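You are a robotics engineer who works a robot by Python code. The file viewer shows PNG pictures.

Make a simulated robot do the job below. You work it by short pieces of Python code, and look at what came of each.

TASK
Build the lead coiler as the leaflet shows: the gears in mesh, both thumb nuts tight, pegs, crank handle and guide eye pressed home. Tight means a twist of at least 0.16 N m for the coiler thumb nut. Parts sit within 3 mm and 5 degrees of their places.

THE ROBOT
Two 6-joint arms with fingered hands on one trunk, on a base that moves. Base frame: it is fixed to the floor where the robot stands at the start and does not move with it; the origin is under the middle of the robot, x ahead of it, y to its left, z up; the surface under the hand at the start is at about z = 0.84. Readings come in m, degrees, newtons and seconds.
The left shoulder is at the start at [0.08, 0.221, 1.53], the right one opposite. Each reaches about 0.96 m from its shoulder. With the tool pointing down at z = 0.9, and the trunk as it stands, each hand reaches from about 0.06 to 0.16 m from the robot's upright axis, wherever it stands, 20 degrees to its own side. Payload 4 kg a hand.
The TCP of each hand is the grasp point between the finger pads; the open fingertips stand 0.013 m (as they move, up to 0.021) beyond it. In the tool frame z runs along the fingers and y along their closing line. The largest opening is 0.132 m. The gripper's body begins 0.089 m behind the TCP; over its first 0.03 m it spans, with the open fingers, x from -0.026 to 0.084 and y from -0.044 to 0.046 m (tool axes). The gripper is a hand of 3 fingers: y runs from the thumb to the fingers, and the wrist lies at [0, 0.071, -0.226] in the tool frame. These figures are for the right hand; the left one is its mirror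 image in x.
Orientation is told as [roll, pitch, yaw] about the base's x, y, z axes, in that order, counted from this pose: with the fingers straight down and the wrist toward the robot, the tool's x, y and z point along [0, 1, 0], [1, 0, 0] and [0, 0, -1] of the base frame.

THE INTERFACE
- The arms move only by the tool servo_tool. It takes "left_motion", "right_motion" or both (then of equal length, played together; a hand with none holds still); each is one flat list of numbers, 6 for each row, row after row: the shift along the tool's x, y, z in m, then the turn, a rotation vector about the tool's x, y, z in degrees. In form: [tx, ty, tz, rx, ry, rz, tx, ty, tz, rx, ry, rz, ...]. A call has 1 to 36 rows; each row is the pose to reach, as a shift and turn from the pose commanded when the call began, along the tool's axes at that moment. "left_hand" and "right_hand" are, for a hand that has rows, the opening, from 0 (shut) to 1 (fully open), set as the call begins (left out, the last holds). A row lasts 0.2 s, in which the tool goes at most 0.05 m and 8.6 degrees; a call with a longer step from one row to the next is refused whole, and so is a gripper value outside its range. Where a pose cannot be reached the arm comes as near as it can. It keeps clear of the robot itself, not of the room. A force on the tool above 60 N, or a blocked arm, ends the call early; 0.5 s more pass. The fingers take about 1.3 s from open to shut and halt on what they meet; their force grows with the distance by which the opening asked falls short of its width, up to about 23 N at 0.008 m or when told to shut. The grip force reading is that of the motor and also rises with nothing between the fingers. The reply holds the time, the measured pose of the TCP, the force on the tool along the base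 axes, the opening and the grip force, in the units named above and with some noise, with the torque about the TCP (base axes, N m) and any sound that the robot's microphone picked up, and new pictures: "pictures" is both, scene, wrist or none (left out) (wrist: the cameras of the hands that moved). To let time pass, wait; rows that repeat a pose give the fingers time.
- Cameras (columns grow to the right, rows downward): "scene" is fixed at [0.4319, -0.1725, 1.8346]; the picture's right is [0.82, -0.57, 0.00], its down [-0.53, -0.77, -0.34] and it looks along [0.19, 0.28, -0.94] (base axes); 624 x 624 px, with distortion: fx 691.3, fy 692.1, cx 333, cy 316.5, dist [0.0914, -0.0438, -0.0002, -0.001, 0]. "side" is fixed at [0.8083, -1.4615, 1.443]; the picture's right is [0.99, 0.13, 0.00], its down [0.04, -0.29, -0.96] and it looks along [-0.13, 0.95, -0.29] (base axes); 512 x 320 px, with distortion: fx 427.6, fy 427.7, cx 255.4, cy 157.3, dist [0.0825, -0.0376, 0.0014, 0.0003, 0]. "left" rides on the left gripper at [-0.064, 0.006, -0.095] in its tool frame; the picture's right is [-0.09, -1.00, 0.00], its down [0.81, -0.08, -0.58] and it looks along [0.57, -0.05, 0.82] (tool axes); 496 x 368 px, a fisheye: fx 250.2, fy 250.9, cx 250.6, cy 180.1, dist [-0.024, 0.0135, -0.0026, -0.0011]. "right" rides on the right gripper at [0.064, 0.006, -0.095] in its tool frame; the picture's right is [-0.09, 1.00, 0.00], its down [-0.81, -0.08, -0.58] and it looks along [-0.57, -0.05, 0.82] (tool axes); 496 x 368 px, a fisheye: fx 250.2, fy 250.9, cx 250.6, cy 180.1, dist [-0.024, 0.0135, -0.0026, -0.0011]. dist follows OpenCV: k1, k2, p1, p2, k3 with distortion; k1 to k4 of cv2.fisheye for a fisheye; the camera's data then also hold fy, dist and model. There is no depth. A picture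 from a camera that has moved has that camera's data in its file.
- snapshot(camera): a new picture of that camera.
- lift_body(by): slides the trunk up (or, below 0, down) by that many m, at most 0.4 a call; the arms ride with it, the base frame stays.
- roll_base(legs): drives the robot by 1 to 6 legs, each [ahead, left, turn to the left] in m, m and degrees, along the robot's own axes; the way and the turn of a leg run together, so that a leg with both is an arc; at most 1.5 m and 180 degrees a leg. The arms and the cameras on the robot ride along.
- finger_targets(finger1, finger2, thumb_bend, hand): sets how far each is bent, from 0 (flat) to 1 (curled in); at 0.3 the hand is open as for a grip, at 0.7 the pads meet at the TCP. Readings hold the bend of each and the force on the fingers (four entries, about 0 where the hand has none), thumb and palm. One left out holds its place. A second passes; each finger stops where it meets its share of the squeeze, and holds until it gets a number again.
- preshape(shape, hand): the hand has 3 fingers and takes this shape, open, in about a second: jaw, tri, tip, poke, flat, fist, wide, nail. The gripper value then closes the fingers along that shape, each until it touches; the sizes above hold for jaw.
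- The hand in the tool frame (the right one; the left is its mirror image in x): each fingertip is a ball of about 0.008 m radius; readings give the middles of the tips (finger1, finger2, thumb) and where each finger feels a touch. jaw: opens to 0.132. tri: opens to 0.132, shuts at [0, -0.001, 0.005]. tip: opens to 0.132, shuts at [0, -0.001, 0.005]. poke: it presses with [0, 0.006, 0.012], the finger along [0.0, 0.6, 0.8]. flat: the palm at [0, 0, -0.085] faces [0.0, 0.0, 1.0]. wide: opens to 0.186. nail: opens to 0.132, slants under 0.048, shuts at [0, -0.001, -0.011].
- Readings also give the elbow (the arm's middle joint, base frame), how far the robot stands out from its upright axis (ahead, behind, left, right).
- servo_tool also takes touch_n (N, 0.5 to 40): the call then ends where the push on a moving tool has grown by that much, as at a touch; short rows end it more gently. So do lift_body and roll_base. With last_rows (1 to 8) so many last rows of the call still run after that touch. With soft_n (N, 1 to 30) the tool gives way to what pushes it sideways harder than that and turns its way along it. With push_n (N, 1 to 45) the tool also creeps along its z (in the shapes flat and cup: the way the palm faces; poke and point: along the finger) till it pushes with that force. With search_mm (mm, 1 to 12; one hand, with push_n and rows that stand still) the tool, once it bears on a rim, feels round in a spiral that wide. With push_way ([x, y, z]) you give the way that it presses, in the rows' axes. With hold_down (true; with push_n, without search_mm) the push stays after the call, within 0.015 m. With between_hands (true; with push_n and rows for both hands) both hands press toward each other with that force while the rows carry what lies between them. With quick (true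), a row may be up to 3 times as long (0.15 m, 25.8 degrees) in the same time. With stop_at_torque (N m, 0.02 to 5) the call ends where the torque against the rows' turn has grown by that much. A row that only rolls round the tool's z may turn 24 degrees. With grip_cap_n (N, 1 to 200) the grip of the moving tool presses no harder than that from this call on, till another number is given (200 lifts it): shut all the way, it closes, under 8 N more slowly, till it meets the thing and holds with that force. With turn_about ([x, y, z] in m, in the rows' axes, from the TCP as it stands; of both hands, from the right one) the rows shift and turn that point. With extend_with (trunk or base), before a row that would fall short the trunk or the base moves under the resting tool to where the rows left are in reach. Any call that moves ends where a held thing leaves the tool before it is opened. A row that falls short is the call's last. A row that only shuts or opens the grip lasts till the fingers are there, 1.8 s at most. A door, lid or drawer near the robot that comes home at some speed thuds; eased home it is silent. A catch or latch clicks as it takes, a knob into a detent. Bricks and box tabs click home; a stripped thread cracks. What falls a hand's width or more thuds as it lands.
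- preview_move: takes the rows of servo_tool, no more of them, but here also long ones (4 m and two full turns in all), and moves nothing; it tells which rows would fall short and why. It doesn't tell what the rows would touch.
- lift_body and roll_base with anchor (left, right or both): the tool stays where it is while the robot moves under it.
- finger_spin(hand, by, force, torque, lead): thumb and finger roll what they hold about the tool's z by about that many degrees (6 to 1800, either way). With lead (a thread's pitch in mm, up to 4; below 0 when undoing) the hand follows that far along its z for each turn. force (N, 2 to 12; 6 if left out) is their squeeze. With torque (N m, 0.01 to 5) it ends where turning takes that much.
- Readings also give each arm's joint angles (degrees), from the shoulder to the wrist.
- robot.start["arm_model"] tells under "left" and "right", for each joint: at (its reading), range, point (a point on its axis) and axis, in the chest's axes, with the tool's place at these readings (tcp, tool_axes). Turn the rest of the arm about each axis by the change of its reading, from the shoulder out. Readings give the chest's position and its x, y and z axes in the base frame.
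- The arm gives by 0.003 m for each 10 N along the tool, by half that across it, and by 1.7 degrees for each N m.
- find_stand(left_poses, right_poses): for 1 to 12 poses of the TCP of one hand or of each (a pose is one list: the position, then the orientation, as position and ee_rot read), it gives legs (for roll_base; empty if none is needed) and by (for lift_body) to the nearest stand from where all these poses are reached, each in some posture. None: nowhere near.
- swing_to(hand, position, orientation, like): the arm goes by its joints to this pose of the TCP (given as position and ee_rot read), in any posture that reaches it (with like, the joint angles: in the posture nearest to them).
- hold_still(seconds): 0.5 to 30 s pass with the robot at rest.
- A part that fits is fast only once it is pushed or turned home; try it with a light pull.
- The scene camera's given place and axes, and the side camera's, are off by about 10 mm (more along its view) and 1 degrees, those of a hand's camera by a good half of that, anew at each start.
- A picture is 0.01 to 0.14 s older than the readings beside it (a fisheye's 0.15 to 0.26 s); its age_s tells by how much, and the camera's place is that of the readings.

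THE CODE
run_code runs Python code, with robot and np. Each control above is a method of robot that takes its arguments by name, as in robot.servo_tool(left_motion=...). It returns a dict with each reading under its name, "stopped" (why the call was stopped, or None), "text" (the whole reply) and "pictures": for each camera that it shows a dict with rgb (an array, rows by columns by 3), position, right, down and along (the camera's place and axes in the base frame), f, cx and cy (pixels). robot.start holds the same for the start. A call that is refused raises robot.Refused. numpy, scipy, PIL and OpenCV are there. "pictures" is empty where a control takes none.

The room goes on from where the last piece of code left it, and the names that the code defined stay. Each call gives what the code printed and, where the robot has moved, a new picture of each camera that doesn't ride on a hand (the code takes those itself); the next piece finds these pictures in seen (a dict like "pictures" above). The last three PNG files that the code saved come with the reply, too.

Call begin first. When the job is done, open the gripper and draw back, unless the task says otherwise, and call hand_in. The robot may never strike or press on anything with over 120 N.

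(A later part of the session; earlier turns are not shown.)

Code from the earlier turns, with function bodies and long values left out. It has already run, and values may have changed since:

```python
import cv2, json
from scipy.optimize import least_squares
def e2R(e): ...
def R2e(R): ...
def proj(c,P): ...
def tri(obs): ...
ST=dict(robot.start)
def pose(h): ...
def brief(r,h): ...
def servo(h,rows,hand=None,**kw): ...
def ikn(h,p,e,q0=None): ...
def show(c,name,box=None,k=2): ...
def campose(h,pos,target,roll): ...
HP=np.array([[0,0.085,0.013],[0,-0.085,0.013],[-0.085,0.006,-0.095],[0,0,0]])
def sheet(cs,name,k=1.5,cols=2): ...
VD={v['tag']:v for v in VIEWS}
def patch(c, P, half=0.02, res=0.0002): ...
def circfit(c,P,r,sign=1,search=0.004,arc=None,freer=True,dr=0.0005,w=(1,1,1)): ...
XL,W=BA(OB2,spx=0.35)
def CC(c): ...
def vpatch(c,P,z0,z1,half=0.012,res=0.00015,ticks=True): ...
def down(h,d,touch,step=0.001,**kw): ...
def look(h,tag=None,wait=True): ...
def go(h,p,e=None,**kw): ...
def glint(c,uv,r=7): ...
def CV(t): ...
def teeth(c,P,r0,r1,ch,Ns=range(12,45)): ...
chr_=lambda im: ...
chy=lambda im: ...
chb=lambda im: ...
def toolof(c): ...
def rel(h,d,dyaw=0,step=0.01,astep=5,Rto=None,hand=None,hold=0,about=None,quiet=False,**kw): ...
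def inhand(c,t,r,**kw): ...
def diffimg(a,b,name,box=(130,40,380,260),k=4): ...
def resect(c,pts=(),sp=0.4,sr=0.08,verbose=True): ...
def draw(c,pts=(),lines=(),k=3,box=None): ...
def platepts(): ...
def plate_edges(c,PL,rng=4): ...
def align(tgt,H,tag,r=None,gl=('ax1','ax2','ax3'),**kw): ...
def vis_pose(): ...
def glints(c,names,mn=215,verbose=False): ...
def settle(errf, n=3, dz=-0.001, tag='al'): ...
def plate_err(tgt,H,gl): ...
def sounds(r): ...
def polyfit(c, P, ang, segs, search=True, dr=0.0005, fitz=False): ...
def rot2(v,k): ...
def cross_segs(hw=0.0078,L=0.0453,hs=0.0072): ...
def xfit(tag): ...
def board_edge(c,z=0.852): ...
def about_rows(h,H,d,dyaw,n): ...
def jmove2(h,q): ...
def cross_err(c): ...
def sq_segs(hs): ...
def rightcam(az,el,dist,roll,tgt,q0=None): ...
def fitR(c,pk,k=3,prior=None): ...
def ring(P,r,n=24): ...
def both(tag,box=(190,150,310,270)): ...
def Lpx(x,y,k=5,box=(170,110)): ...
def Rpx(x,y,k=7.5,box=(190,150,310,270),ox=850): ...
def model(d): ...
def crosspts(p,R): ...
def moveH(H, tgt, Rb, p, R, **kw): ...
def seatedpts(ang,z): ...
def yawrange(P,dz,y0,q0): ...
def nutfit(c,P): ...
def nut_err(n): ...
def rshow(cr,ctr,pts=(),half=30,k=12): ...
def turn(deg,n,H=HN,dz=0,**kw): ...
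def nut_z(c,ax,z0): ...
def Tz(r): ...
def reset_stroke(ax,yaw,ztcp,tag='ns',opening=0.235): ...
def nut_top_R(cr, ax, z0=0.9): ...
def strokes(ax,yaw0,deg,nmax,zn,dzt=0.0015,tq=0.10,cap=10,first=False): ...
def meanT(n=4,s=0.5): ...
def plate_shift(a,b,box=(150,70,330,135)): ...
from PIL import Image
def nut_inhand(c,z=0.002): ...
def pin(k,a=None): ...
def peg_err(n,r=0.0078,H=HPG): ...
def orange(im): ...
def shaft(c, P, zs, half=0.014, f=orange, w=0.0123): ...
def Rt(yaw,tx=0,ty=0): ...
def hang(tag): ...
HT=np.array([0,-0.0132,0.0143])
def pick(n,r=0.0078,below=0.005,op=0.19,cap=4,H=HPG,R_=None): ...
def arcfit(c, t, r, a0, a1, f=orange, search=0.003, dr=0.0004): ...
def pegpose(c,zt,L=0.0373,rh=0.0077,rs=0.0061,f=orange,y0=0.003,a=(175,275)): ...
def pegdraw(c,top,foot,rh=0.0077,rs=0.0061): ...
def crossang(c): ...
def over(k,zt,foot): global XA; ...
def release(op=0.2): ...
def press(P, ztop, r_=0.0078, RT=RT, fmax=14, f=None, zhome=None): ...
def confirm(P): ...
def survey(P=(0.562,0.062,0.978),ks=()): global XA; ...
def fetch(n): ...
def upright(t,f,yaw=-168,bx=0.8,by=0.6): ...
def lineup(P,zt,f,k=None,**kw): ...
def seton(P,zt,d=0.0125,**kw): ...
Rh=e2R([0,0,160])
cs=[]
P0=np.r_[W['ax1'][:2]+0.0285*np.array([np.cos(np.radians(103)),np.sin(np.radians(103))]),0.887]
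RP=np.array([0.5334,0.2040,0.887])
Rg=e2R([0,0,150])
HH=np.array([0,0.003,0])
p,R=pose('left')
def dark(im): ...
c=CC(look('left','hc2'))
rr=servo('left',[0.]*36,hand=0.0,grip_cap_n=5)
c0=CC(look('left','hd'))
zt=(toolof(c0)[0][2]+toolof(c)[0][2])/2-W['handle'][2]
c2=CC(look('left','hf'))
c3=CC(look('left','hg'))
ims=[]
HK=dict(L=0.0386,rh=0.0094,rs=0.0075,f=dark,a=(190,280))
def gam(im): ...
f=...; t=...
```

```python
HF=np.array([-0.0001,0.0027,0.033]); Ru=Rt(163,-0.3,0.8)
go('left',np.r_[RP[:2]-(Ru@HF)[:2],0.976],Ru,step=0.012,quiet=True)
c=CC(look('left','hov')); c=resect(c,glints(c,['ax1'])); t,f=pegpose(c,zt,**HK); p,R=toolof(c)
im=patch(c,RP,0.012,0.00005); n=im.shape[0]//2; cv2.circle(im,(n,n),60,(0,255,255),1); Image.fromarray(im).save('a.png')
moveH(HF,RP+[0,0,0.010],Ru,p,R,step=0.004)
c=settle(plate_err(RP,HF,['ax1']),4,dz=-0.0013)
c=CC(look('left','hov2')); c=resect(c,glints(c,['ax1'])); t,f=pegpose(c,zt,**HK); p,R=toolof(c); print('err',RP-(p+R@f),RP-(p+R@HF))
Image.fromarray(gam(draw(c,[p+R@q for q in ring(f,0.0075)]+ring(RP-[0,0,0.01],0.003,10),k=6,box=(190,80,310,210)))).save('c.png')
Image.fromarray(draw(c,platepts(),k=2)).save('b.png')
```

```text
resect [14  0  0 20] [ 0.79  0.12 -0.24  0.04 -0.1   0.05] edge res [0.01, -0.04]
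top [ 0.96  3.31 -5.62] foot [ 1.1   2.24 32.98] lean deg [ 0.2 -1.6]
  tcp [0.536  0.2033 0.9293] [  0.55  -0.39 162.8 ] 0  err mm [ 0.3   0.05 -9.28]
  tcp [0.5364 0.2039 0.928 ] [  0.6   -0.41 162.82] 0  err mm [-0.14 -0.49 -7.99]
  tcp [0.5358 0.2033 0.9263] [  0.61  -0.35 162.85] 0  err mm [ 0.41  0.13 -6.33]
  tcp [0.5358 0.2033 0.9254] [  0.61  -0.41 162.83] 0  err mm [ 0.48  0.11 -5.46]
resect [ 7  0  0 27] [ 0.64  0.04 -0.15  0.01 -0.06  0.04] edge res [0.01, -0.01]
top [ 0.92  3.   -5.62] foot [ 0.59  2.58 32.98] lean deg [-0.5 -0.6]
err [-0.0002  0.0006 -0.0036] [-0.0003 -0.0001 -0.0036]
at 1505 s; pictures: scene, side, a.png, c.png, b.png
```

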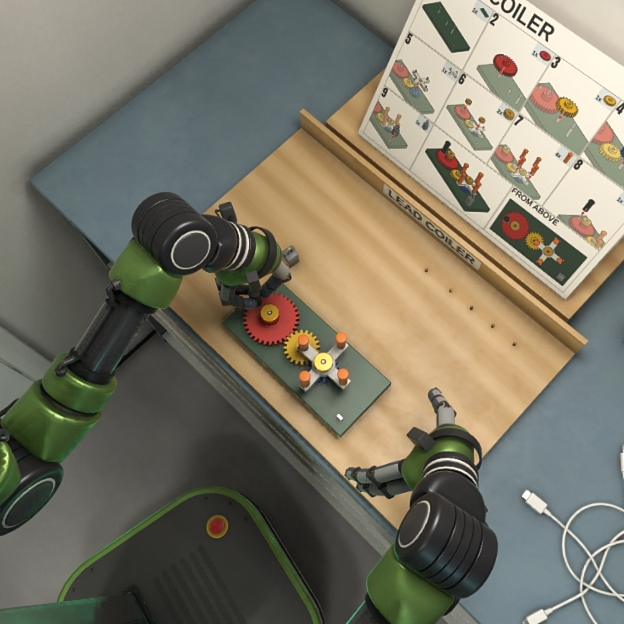

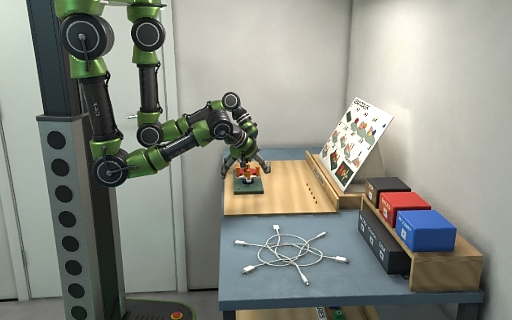

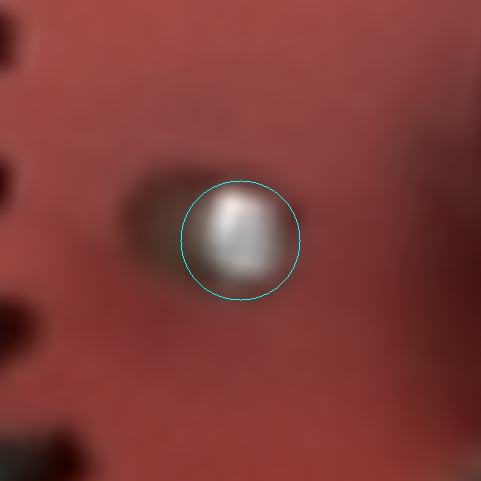

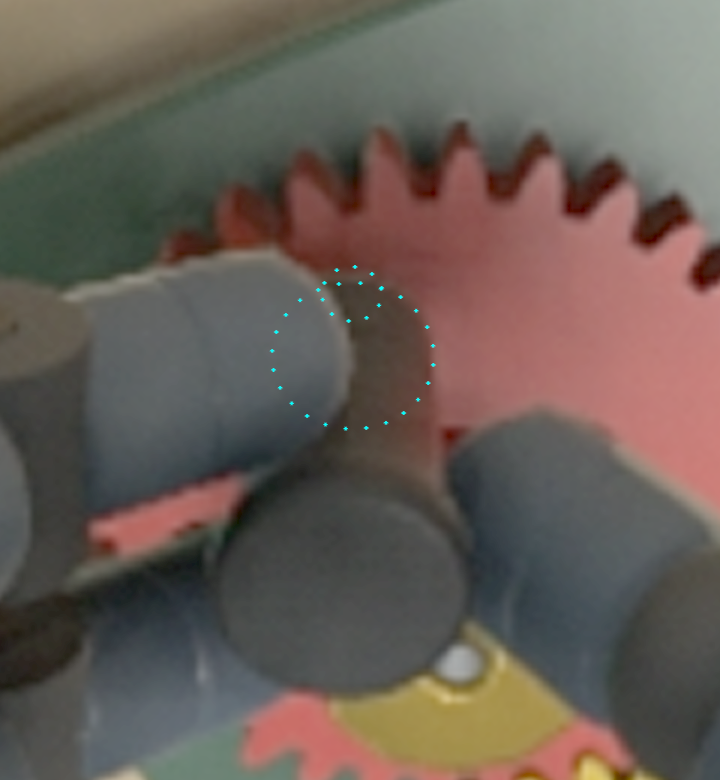

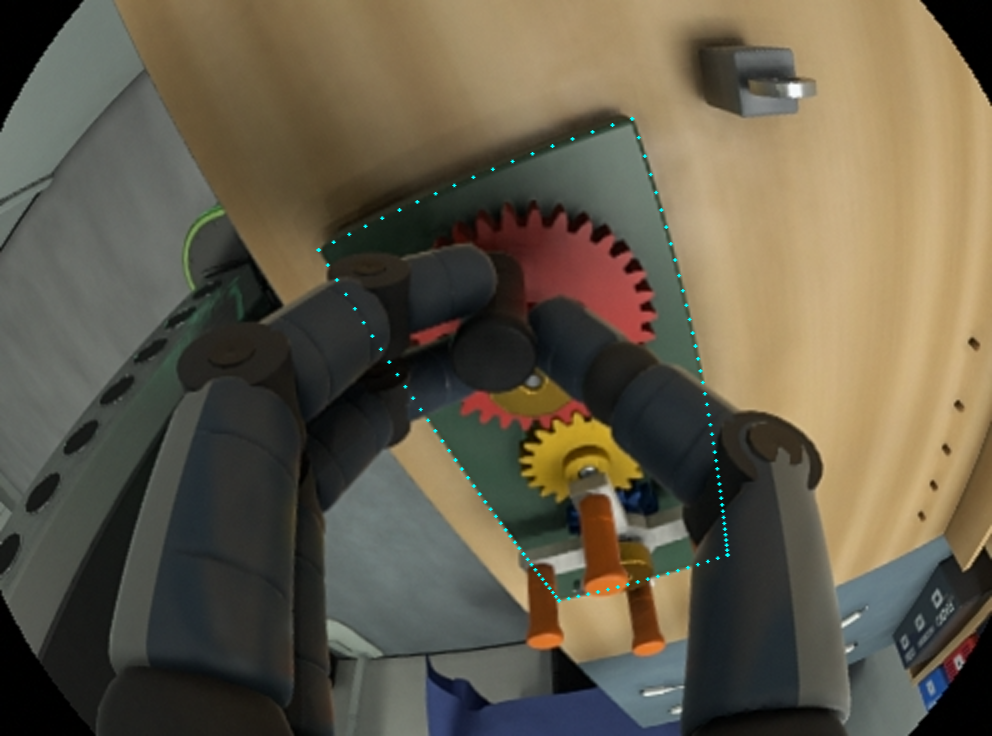

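```python
r=down('left',0.0105,3.0,step=0.0006); sounds(r)
c=CC(look('left','hov3')); c=resect(c,glints(c,['ax1'])); t,f=pegpose(c,zt,**HK); p,R=toolof(c); print('foot',p+R@f,'top',p+R@t,ST['left_mean force'],ST['left_finger forces'])
Image.fromarray(gam(draw(c,[p+R@q for q in ring(f,0.0075)+ring(t,0.0094)],k=6,box=(190,80,310,210)))).save('c.png')
```

```text
left t=1509.5 p [0.535  0.2045 0.9151] e [0.6, -0.4, 162.8] F [0.5, 0.1, -0.5] T [0.0, 0.02, 0.01] w 0.0071 g 3.7 stop: None
resect [ 6  0  0 28] [ 0.68  0.   -0.09 -0.   -0.06  0.06] edge res [0.07, -0.02]
top [ 0.94  3.16 -5.62] foot [ 0.1   3.04 32.98] lean deg [-1.2 -0.2]
foot [0.5332 0.2046 0.8808] top [0.5332 0.2041 0.9194] [0.29, 0.1, -0.12] [2.4, 2.1, 0.0, 0.0, 3.3, 0.1]
at 1510 s; pictures: scene, side, c.png
```

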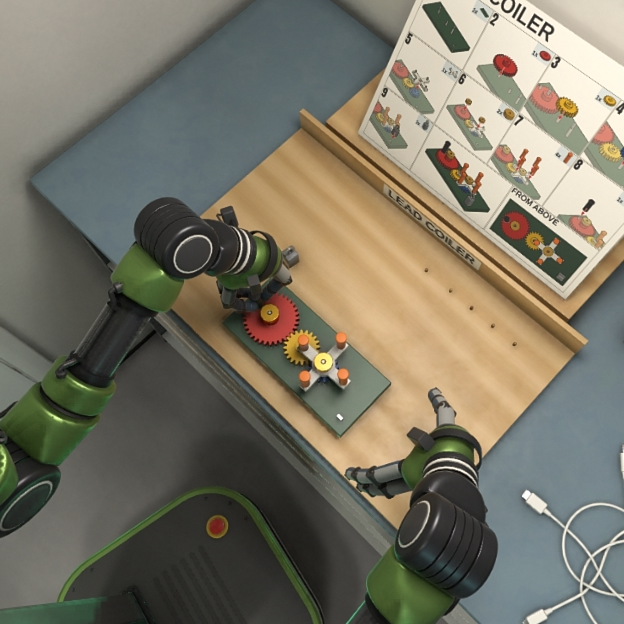

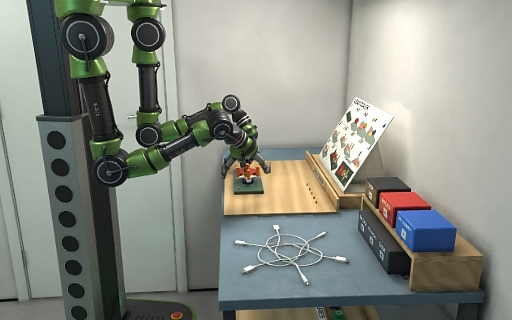

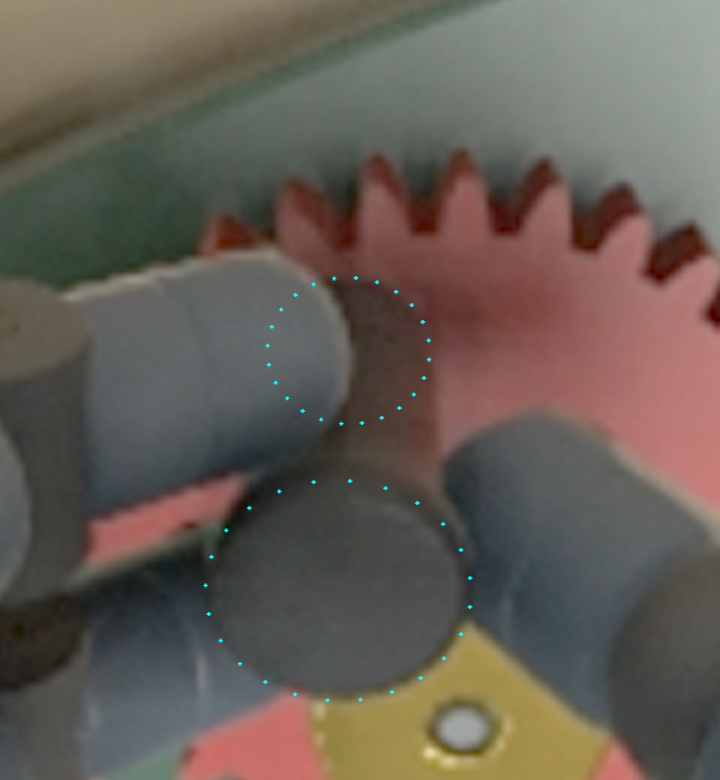

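```python
r=down('left',0.004,3.0,step=0.0005); sounds(r)
c=CC(look('left','hov3')); c=resect(c,glints(c,['ax1'])); t,f=pegpose(c,zt,**HK); p,R=toolof(c); print('foot',p+R@f,'top',p+R@t,ST['left_mean force'],ST['left_finger forces'],ST.get('left_touch'))
Image.fromarray(gam(draw(c,[p+R@q for q in ring(f,0.0075)+ring(t,0.0094)],k=6,box=(190,80,310,210)))).save('c.png')
```

```text
left t=1512.1 p [0.5369 0.203  0.9092] e [0.6, -0.4, 162.8] F [0.3, -0.8, 2.0] T [0.01, 0.04, 0.01] w 0.0065 g 4.4 stop: None
resect [ 6  0  0 28] [ 0.01  0.   -0.01  0.   -0.    0.  ] edge res [-0.02, 0.0]
top [ 1.23  3.38 -5.62] foot [-0.66  3.62 32.98] lean deg [-2.8  0.4]
foot [0.5332 0.2039 0.8766] top [0.5333 0.2024 0.9152] [0.12, -0.07, 2.02] [2.8, 2.7, 0.0, 0.1, 4.6, 0.1] [[-0.0058, 0.0076, 0.0052], [0.0071, 0.0083, 0.0058], [-0.0001, -0.0049, 0.0042]]
at 1513 s; pictures: scene, side, c.png
```

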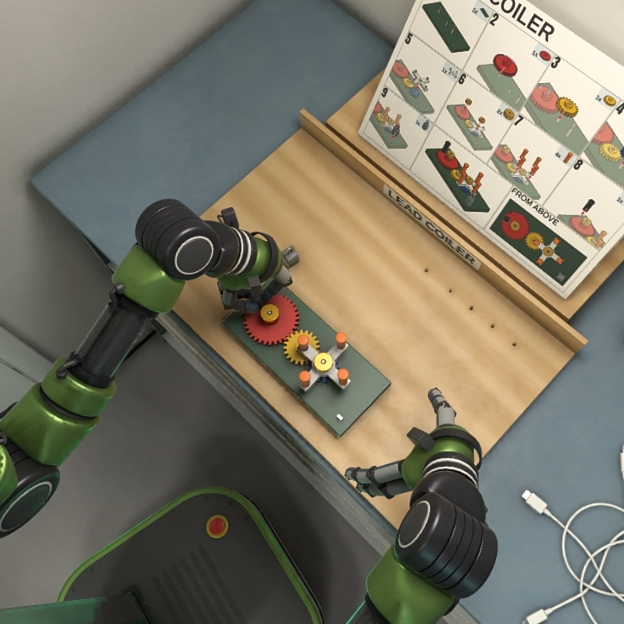

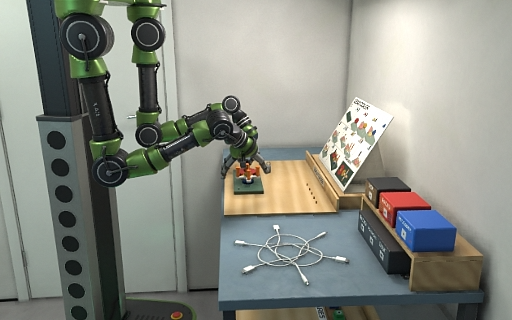

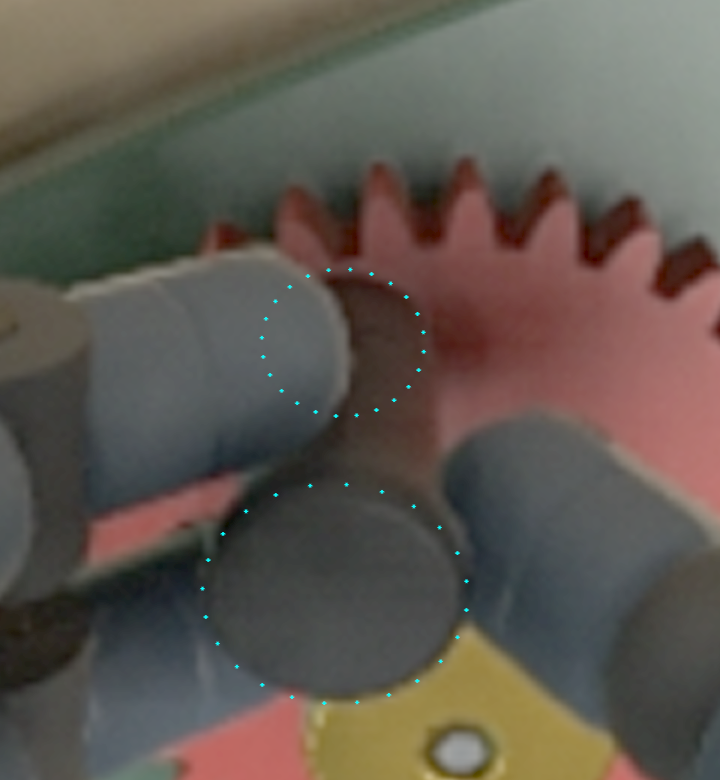

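```python
release(0.22)
RT2=Rt(160,10)
q,e=ikn('left',RP+[0,0,0.028]-RT2@HT,RT2); print(q,e); assert e<1
sn=press(RP,0.9155,r_=0.0094,RT=RT2,fmax=15)
```

```text
SOUND ['heard: snap']
[ 23.8108 -16.2647   0.     128.9049  33.226  -74.8528 138.6253] 4.1501802534896465e-13
head off its pin, mm [ 0.1 -0.6]
  tcp [0.5187 0.2085 0.933 ] [  0.37   9.83 160.62] 0  err mm [ 0.14  0.58 -5.62]
  tcp [0.5188 0.2089 0.9322] [  0.36   9.84 160.58] 0  err mm [ 0.05  0.14 -4.86]
left t=1524.0 p [0.5196 0.2087 0.9305] e [0.2, 9.9, 160.5] F [0.9, 0.6, 1.3] T [-0.01, -0.02, -0.02] w 0.0064 g 0.0 stop: stopped in row 6 (left hand): the force on the tool changed by as much as was asked; the commanded pose now lies on the row's line, as far along as the tool got
left t=1525.9 p [0.5189 0.2089 0.9304] e [0.1, 10.2, 160.3] F [-0.4, 0.8, 7.9] T [-0.06, -0.12, 0.02] w 0.0065 g 0.1 stop: None
  nail [0.5343 0.2031 0.9178] [0.16, 0.32, 6.87]
left t=1527.7 p [0.5187 0.2089 0.93  ] e [-0.1, 10.5, 160.2] F [0.0, 0.7, 12.2] T [-0.12, -0.14, 0.04] w 0.0075 g 0.1 stop: None
  nail [0.5342 0.2033 0.9174] [-0.56, 0.37, 11.92]
left t=1529.7 p [0.5185 0.209  0.9302] e [-0.1, 10.8, 160.2] F [-0.8, 0.9, 18.8] T [-0.08, -0.21, 0.0] w 0.0069 g 0.2 stop: None
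  nail [0.534  0.2035 0.9176] [-0.66, 0.54, 18.11]
snapped False
at 1530 s; pictures: scene, side, b.png
```

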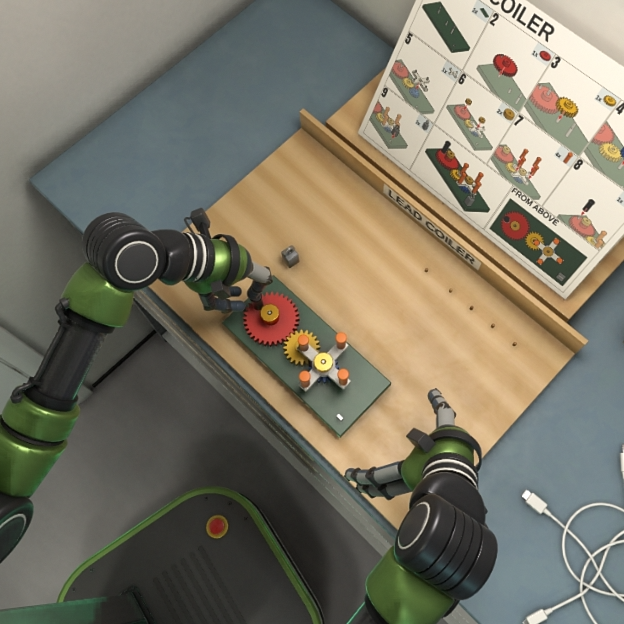

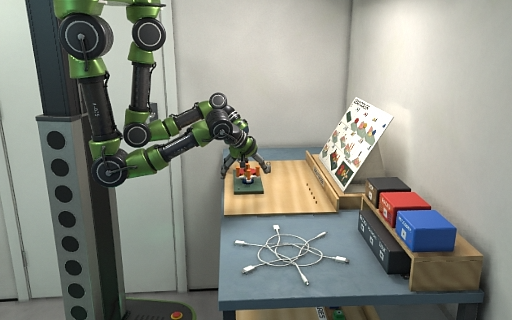

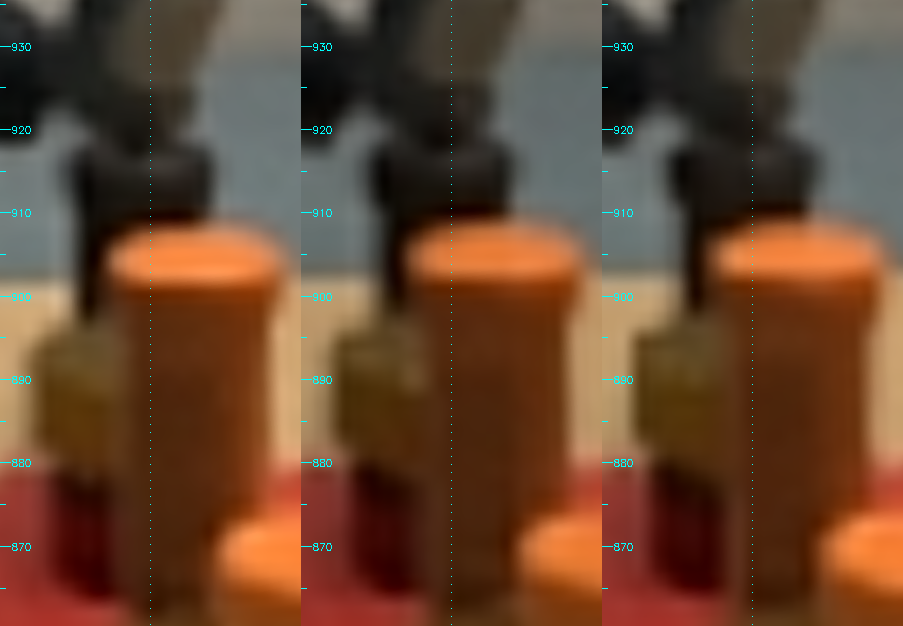

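```python
rel('left',[0,0,0.014],step=0.002,quiet=True); rel('left',[0,0,0.025],step=0.005,quiet=True)
go('left',[0.56,0.26,0.975],Rh,hand=0.6,step=0.015,astep=3,quiet=True)
# low view from the plate's left end
for el,az in ((22,85),(30,85),(22,100)):
  for roll in (180,150,-150,0):
    d=np.array([np.cos(np.radians(az))*np.cos(np.radians(el)),np.sin(np.radians(az))*np.cos(np.radians(el)),np.sin(np.radians(el))])
    tgt=np.r_[RP[:2],0.89]; p,R=campose('left',tgt+d*0.22,tgt,roll); q,e=ikn('left',p,R); H_=p+HP@R.T
    print(el,az,roll,p.round(3),R2e(R).round(0),q.round(0),round(e,1),H_[:,2].min().round(3))
```

```text
22 85 180 [0.542 0.303 0.928] [ 33.   3. 171.] [ 44.   8.   0. 100.  53. -97. 150.] 0.0 0.913
22 85 150 [0.541 0.303 0.928] [  32.  -25. -178.] [  37.   15.    0.   93.   32. -105.  172.] 0.2 0.882
22 85 -150 [0.544 0.303 0.928] [ 27.  30. 157.] [ 51.   4.   0.  96.  76. -98. 123.] 0.0 0.876
22 85 0 [0.542 0.302 0.932] [-103.   -5.   -4.] [  41.   47.    0.    2.   13. -115.  -96.] 170.9 0.927
30 85 180 [0.542 0.297 0.941] [ 25.   2. 170.] [ 41.   5.   0. 108.  46. -96. 151.] 0.0 0.926
30 85 150 [0.541 0.297 0.941] [  23.  -24. -174.] [  34.   13.    0.  101.   25. -104.  172.] 5.6 0.896
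30 85 -150 [0.543 0.297 0.942] [ 19.  27. 153.] [ 49.   2.   0. 105.  71. -97. 123.] 0.0 0.892
30 85 0 [0.541 0.295 0.945] [-95.  -5.  -5.] [  40.   48.    0.    2.   12. -115.  -93.] 151.5 0.939
22 100 180 [0.516 0.302 0.928] [  33.    3. -174.] [ 48.  -0.   0. 110.  50. -90. 158.] 0.0 0.913
22 100 150 [0.515 0.302 0.928] [  32.  -25. -163.] [  45.    8.    0.   99.   34. -100.  172.] 45.2 0.882
22 100 -150 [0.518 0.302 0.928] [ 27.  30. 172.] [ 56.  -5.   0. 107.  74. -88. 127.] 0.0 0.876
22 100 0 [0.516 0.3   0.932] [-103.   -5.   11.] [  47.   43.    0.    2.   24. -115.  -90.] 150.6 0.927
at 1535 s; pictures: scene, side
```

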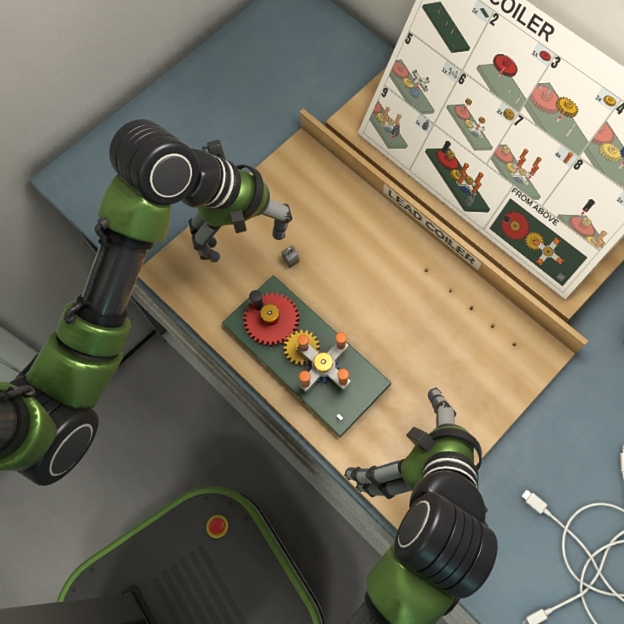

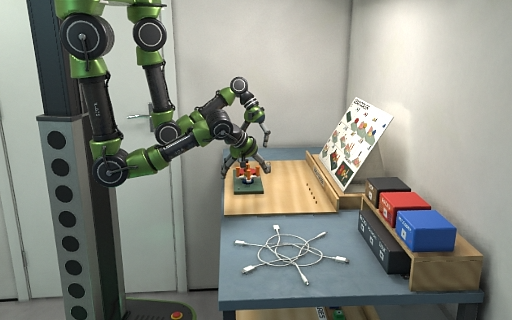

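```python
az,el=85,17
d=np.array([np.cos(np.radians(az))*np.cos(np.radians(el)),np.sin(np.radians(az))*np.cos(np.radians(el)),np.sin(np.radians(el))])
tgt=np.r_[RP[:2],0.89]; p,R=campose('left',tgt+d*0.21,tgt,180); print(p,R2e(R),(p+HP@R.T)[:,2].min())
go('left',p+[0,0.01,0.04],R,step=0.015,astep=4,quiet=True); go('left',p,R,step=0.01)
c=resect(CC(look('left','hlow')))
Image.fromarray(gam(vpatch(c,RP,0.855,0.93,half=0.045,res=0.0001))).save('a.png')
show(c,'b.png')
```

```text
[0.5419 0.2966 0.9161] [ 37.7805   3.2664 170.8086] 0.9010025226558569
left t=1540.1 p [0.5411 0.2968 0.9166] e [37.8, 3.5, 170.8] F [-0.3, -0.4, 1.6] T [0.0, 0.03, 0.04] w 0.079 g 0.1 stop: None
resect [ 4  0  0 14] [-0.12  0.04 -0.18  0.09  0.02 -0.01] edge res [-1.4, 0.01]
at 1541 s; pictures: scene, side, a.png, b.png
```

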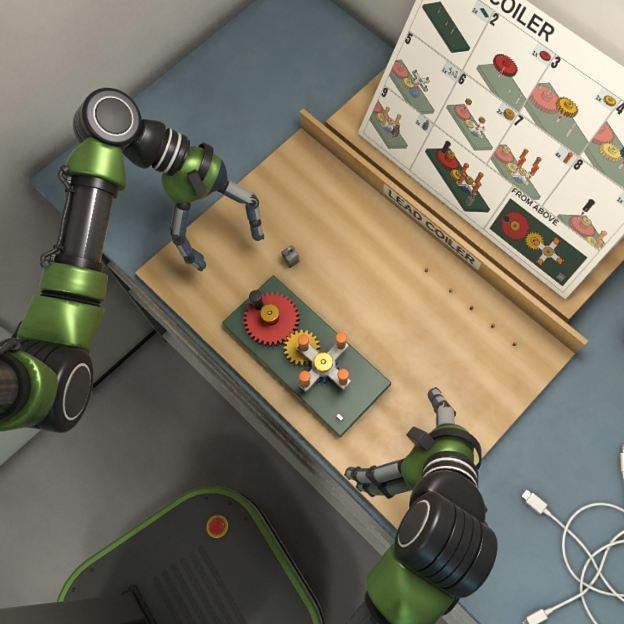

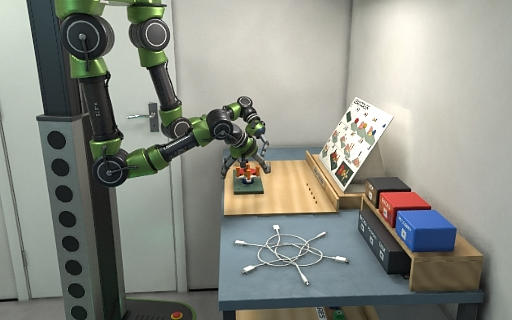

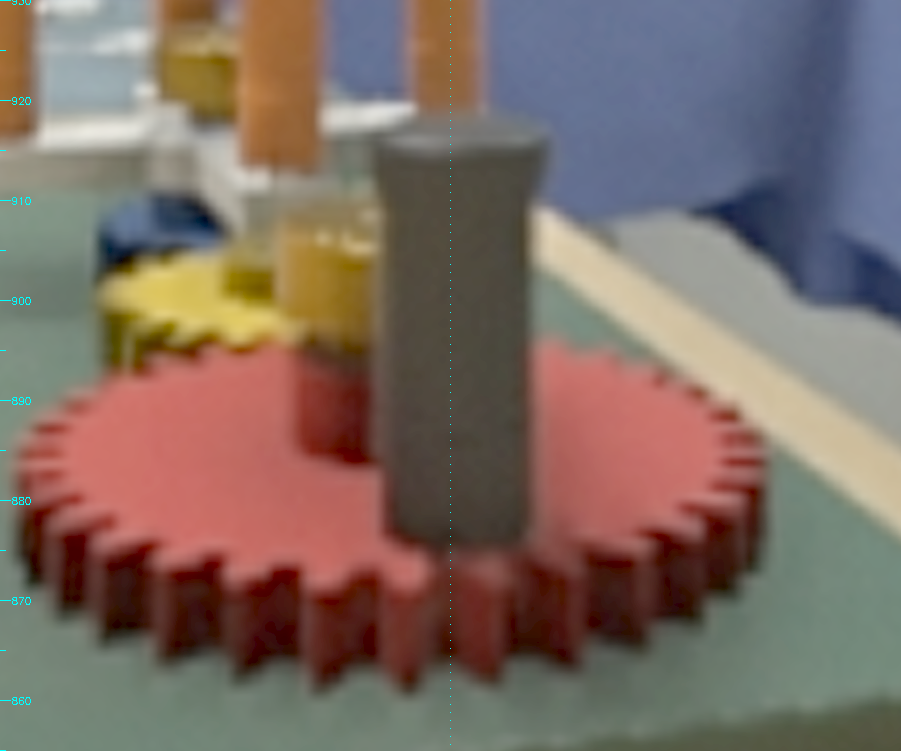

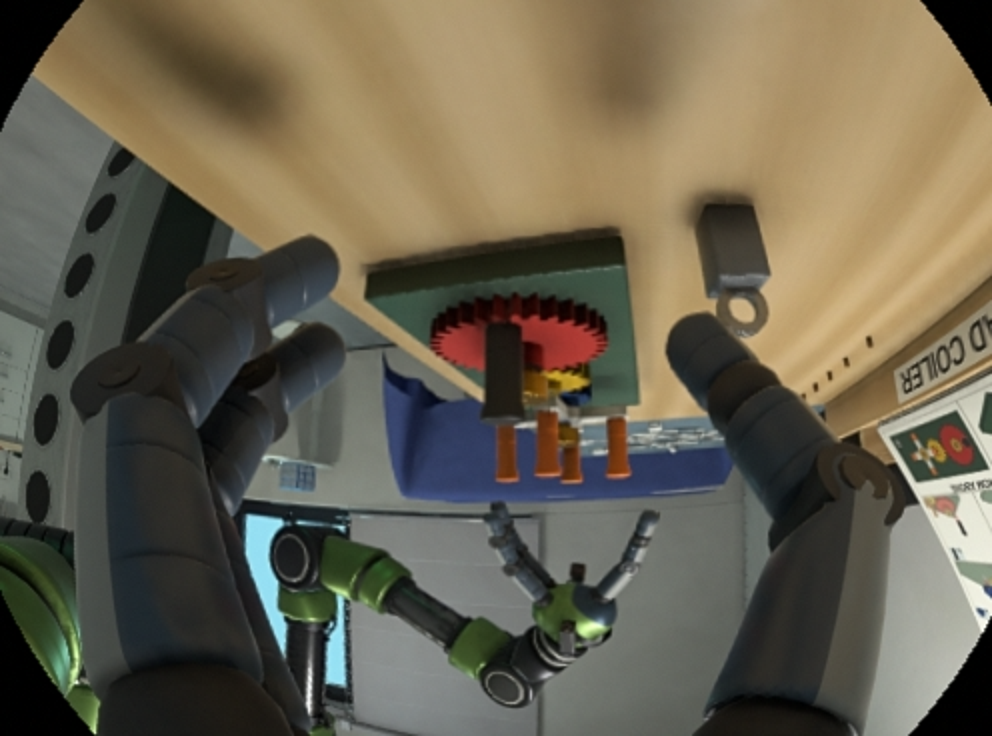

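```python
VD['hlow_c']=c
go('left',[0.56,0.29,0.975],Rh,step=0.015,astep=4,quiet=True)
es=[]
for P,yaw,tag in (([0.605,0.20,0.955],160,'e1'),([0.615,0.25,0.93],160,'e2'),([0.62,0.25,0.93],110,'e3')):
    go('left',P,[0,0,yaw],step=0.015,quiet=True)
    c=CC(look('left',tag)); c=resect(c); es.append(c)
E0=np.array([0.62,0.25,0.885]); ims=[]
for c in es+[VD['hlow_c']]:
    uv=proj(c,E0); x,y=int(uv[0]),int(uv[1]); print(x-40,y-40); ims.append(gam(draw(c,[],k=8,box=(x-40,y-40,x+40,y+40))))
sheet(ims,'a.png',k=1,cols=2)
```

```text
resect [11  0  0 27] [ 0.08  0.11 -0.23  0.06 -0.01  0.01] edge res [-0.02, -0.02]
resect [ 8  0  0 18] [ 0.17  0.01 -0.14  0.02 -0.04  0.02] edge res [0.01, 0.0]
resect [ 5  0  0 20] [ 0.11  0.08 -0.29  0.03 -0.04 -0.  ] edge res [-0.05, -0.01]
215 1
219 88
213 89
331 108
at 1550 s; pictures: scene, side, a.png
```

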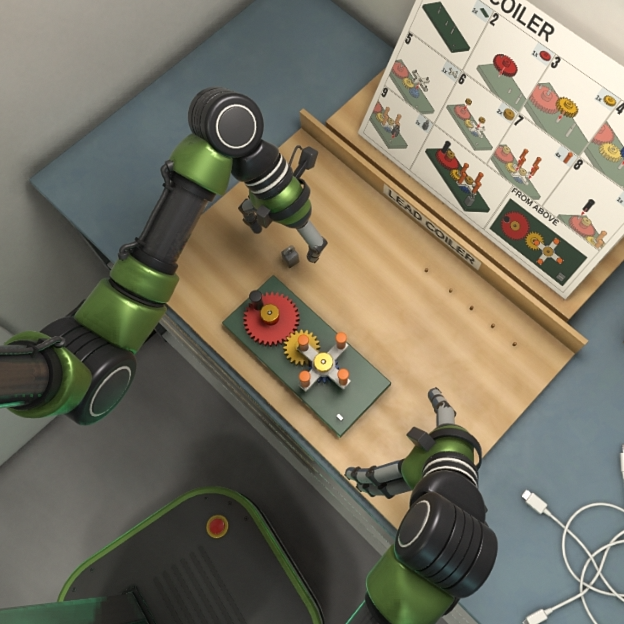

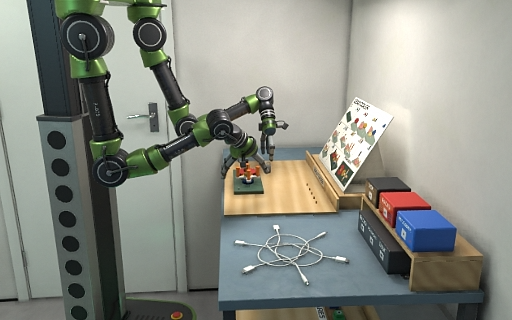

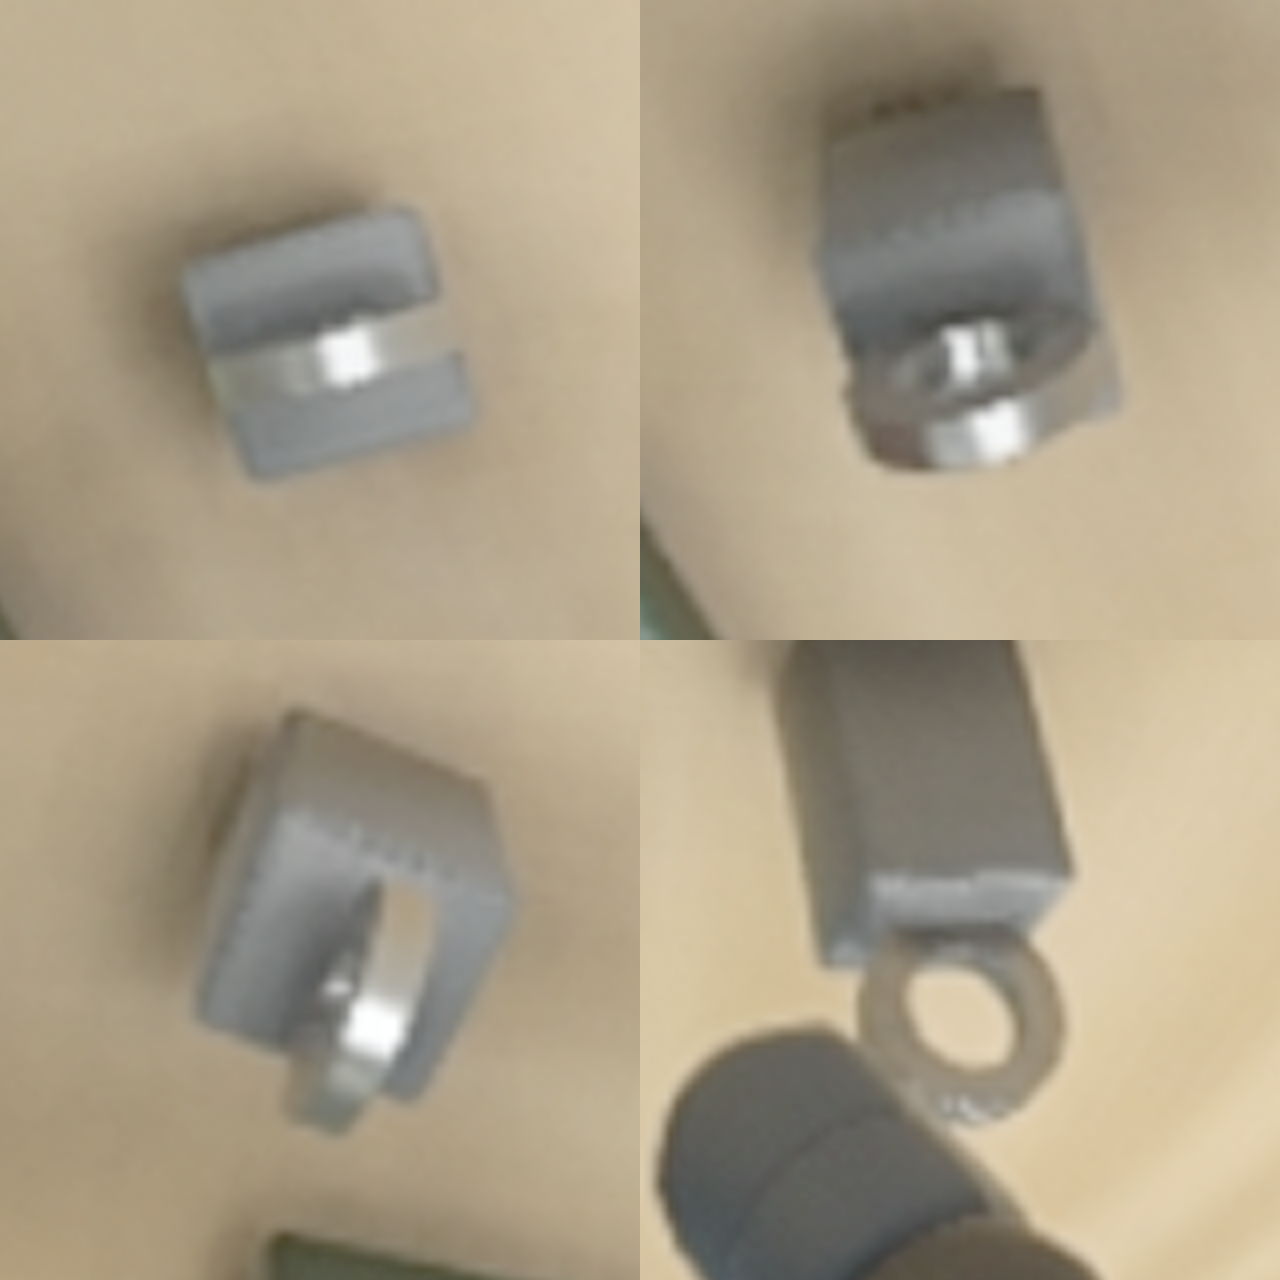

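```python
cv_=es+[VD['hlow_c']]; off=[(215,1),(219,88),(213,89),(331,108)]
obs=[(0,'A',1,(180,265)),(0,'B',1,(418,200)),(0,'C',1,(482,422)),(0,'D',1,(253,486)),
(1,'A',1,(170,262)),(1,'B',1,(422,188)),(1,'C',1,(486,412)),(1,'A',0,(190,142)),(1,'B',0,(400,88)),
(2,'B',1,(285,165)),(2,'C',1,(520,255)),(2,'A',1,(192,378)),(2,'D',1,(415,468)),(2,'B',0,(292,65)),(2,'C',0,(485,140)),
(3,'A',1,(232,236)),(3,'B',1,(435,236)),(3,'D',1,(182,328))]
SG=dict(A=(-1,1),B=(1,1),C=(1,-1),D=(-1,-1))
def corner(x,n,top):
    a=np.radians(x[2]); u=np.array([np.cos(a),np.sin(a)]); v=np.array([-u[1],u[0]])
    return np.r_[x[:2]+u*x[3]*SG[n][0]+v*x[4]*SG[n][1],x[5] if top else x[6]]
def fres(x): return np.concatenate([proj(cv_[i],corner(x,n,tp))-(np.array(off[i])+np.array(uv)/8-0.5) for i,n,tp,uv in obs])
s=least_squares(fres,[0.62,0.25,0,0.0095,0.0095,0.885,0.852],x_scale=[1e-3,1e-3,1,1e-3,1e-3,1e-3,1e-3],loss='soft_l1'); EB=s.x; print(EB.round(4),s.fun.round(1))
print('ring top',tri([(cv_[0],np.array(off[0])+np.array([348,357])/8-0.5),(cv_[1],np.array(off[1])+np.array([358,432])/8-0.5),(cv_[2],np.array(off[2])+np.array([375,390])/8-0.5)]))
ims=[gam(vpatch(cv_[3],EB[:2],0.845,0.915,half=0.02,res=0.0001))]
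cr=CC(look('right','tabr',wait=False)); cr=resect(cr)
ims.append(gam(vpatch(cr,W['tab'],0.845,0.915,half=0.02,res=0.0001)))
Image.fromarray(np.hstack(ims)).save('a.png')
vs=[resect(CC(VD[t]),verbose=False) for t in ('pins1','pins2','sv','nB12','nB5')]+[cr]; ims=[]
for c in vs:
    uv=proj(c,W['tab']); x,y=int(uv[0]),int(uv[1]); print(x-14,y-14); ims.append(gam(draw(c,[],k=16,box=(x-14,y-14,x+14,y+14))))
sheet(ims,'b.png',k=1,cols=3)
```

```text
[0.6199 0.248  2.6915 0.0097 0.0095 0.8805 0.8527] [-0.2  1.3 -0.9  1.2 -0.7  0.2 -0.5  0.1  0.3 -0.9 -0.  -0.6 -0.  -0.9 -0.6  0.2 -0.2 -0.7  0.4 -0.5 -0.1 -0.1  0.2  0.1  0.1 -0.7  0.1 -0.3  0.7  0.4  0.4
  0.4  0.6  0.4  0.1  0.6]
ring top (array([0.6212, 0.2476, 0.8971]), [array([0.5, 0.6]), array([ 0.2, -0.9]), array([-0.4,  0.8])])
resect [ 0  0 28  0] [ 0.14  0.03  0.08  0.01 -0.02 -0.01] edge res [0.0]
189 134
176 179
192 147
261 175
238 199
260 116
at 1550 s; pictures: a.png, b.png
```

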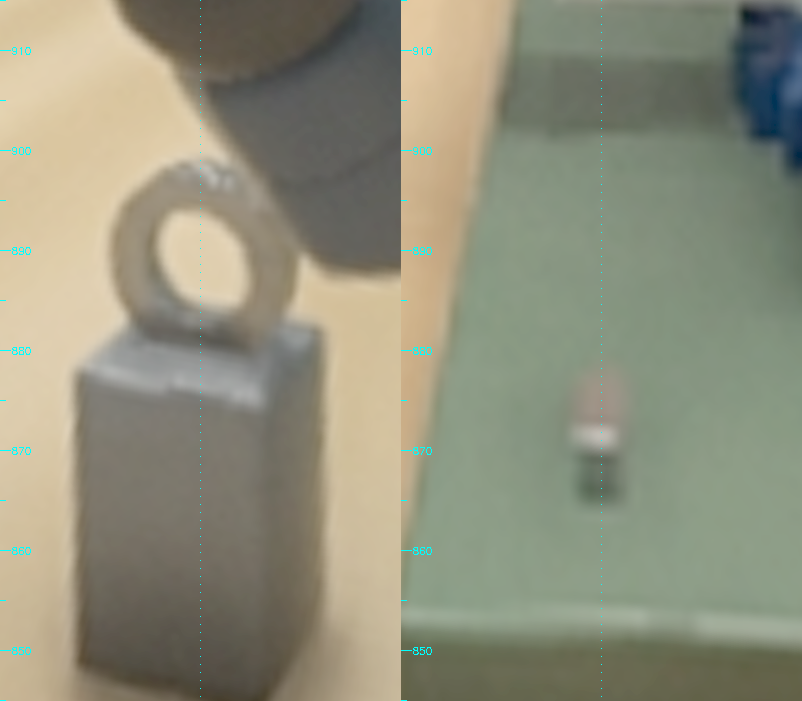

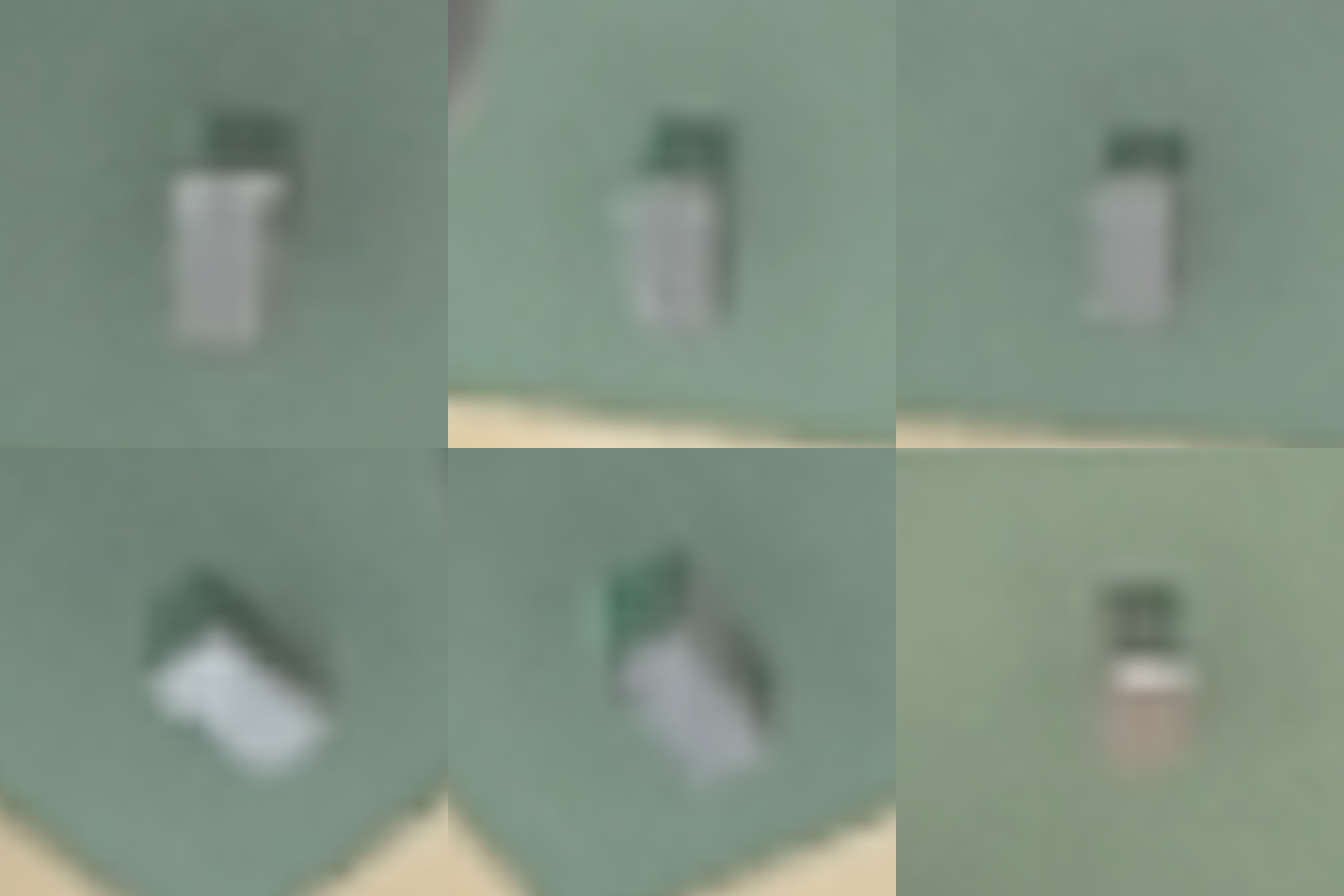

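```python
qn=[0,0,0,110,-30,-90,-110]; qp=[10,0,0,110,30,-90,110]
for P in ([0.62,0.248,0.878],[0.62,0.248,0.92],[0.62,0.248,0.97],[0.538,-0.006,0.89],[0.538,-0.006,0.97]):
    for yaw,q0 in ((-87.3,qn),(-168.6,[0,0,0,110,-10,-75,-160]),(92.7,qp)):
        q,e=ikn('left',P,[0,0,yaw],q0); print(P,yaw,q.round(0),round(e,2))
print([ (j['range']) for j in robot.start['arm_model']['left']['joints']] if 'joints' in robot.start['arm_model']['left'] else robot.start['arm_model']['left'])
```

```text
[0.62, 0.248, 0.878] -87.3 [   5.   11.    0.   95.  -41. -100. -101.] 0.0
[0.62, 0.248, 0.878] -168.6 [   9.    1.    0.  106.   -7.  -67. -172.] 35.95
[0.62, 0.248, 0.878] 92.7 [  22.   15.    0.   89.   41. -113.   84.] 0.0
[0.62, 0.248, 0.92] -87.3 [   5.   12.    0.  100.  -42. -106. -106.] 0.0
[0.62, 0.248, 0.92] -168.6 [   9.    2.    0.  112.   -7.  -74. -172.] 39.01
[0.62, 0.248, 0.92] 92.7 [  22.   15.    0.   95.   43. -115.   89.] 13.8
[0.62, 0.248, 0.97] -87.3 [   5.   15.    0.  105.  -44. -111. -112.] 0.0
[0.62, 0.248, 0.97] -168.6 [   9.    5.    0.  117.   -6.  -82. -172.] 42.67
[0.62, 0.248, 0.97] 92.7 [  21.   15.    0.  101.   44. -115.   95.] 40.2
[0.538, -0.006, 0.89] -87.3 [ -29.    4.    0.  102.  -39. -115.  -75.] 46.17
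[0.538, -0.006, 0.89] -168.6 [ -29.   -6.    0.  116.  -25.  -79. -142.] 0.0
[0.538, -0.006, 0.89] 92.7 [-12.  -1.   0. 111.  39. -96. 114.] 0.0
[0.538, -0.006, 0.97] -87.3 [ -27.    2.    0.  113.  -42. -115.  -84.] 88.56
[0.538, -0.006, 0.97] -168.6 [ -29.   -2.    0.  126.  -25.  -91. -147.] 0.0
[0.538, -0.006, 0.97] 92.7 [ -12.    3.    0.  120.   40. -107.  123.] 0.0
{'at': [0.0, 36.62, 0.0, 56.74, 0.0, -104.56, -0.02], 'range': [[-107.0, 107.0], [-66.0, 124.0], [0.0, 0.0], [2.0, 147.0], [-164.0, 164.0], [-115.0, 115.0], [-172.0, 172.0]], 'point': [[0.0737, 0.2209, 0.104], [0.0741, 0.2209, 0.0004], [0.1415, 0.2209, -0.0896], [0.3293, 0.2209, -0.2769], [0.4409, 0.2209, -0.308], [0.673, 0.2209, -0.2934], [0.6597, 0.2209, -0.3621]], 'axis': [[-0.0039, 0.0, 1.0], [0.0, -1.0, 0.0], [0.0, 0.0, 0.0], [0.0, -1.0, 0.0], [-0.998, -0.0001, -0.0625], [0.0001, -1.0, 0.0], [0.1904, 0.0, 0.9817]], 'slides': [False, False, False, False, False, False, False], 'tcp': [0.7207, 0.2209, -0.525], 'tool_axes': [[0.0002, 1.0, -0.0001], [0.8744, -0.0002, 0.4851], [0.4851, -0.0002, -0.8744]]}
at 1550 s; pictures: none, as the robot has not moved
```

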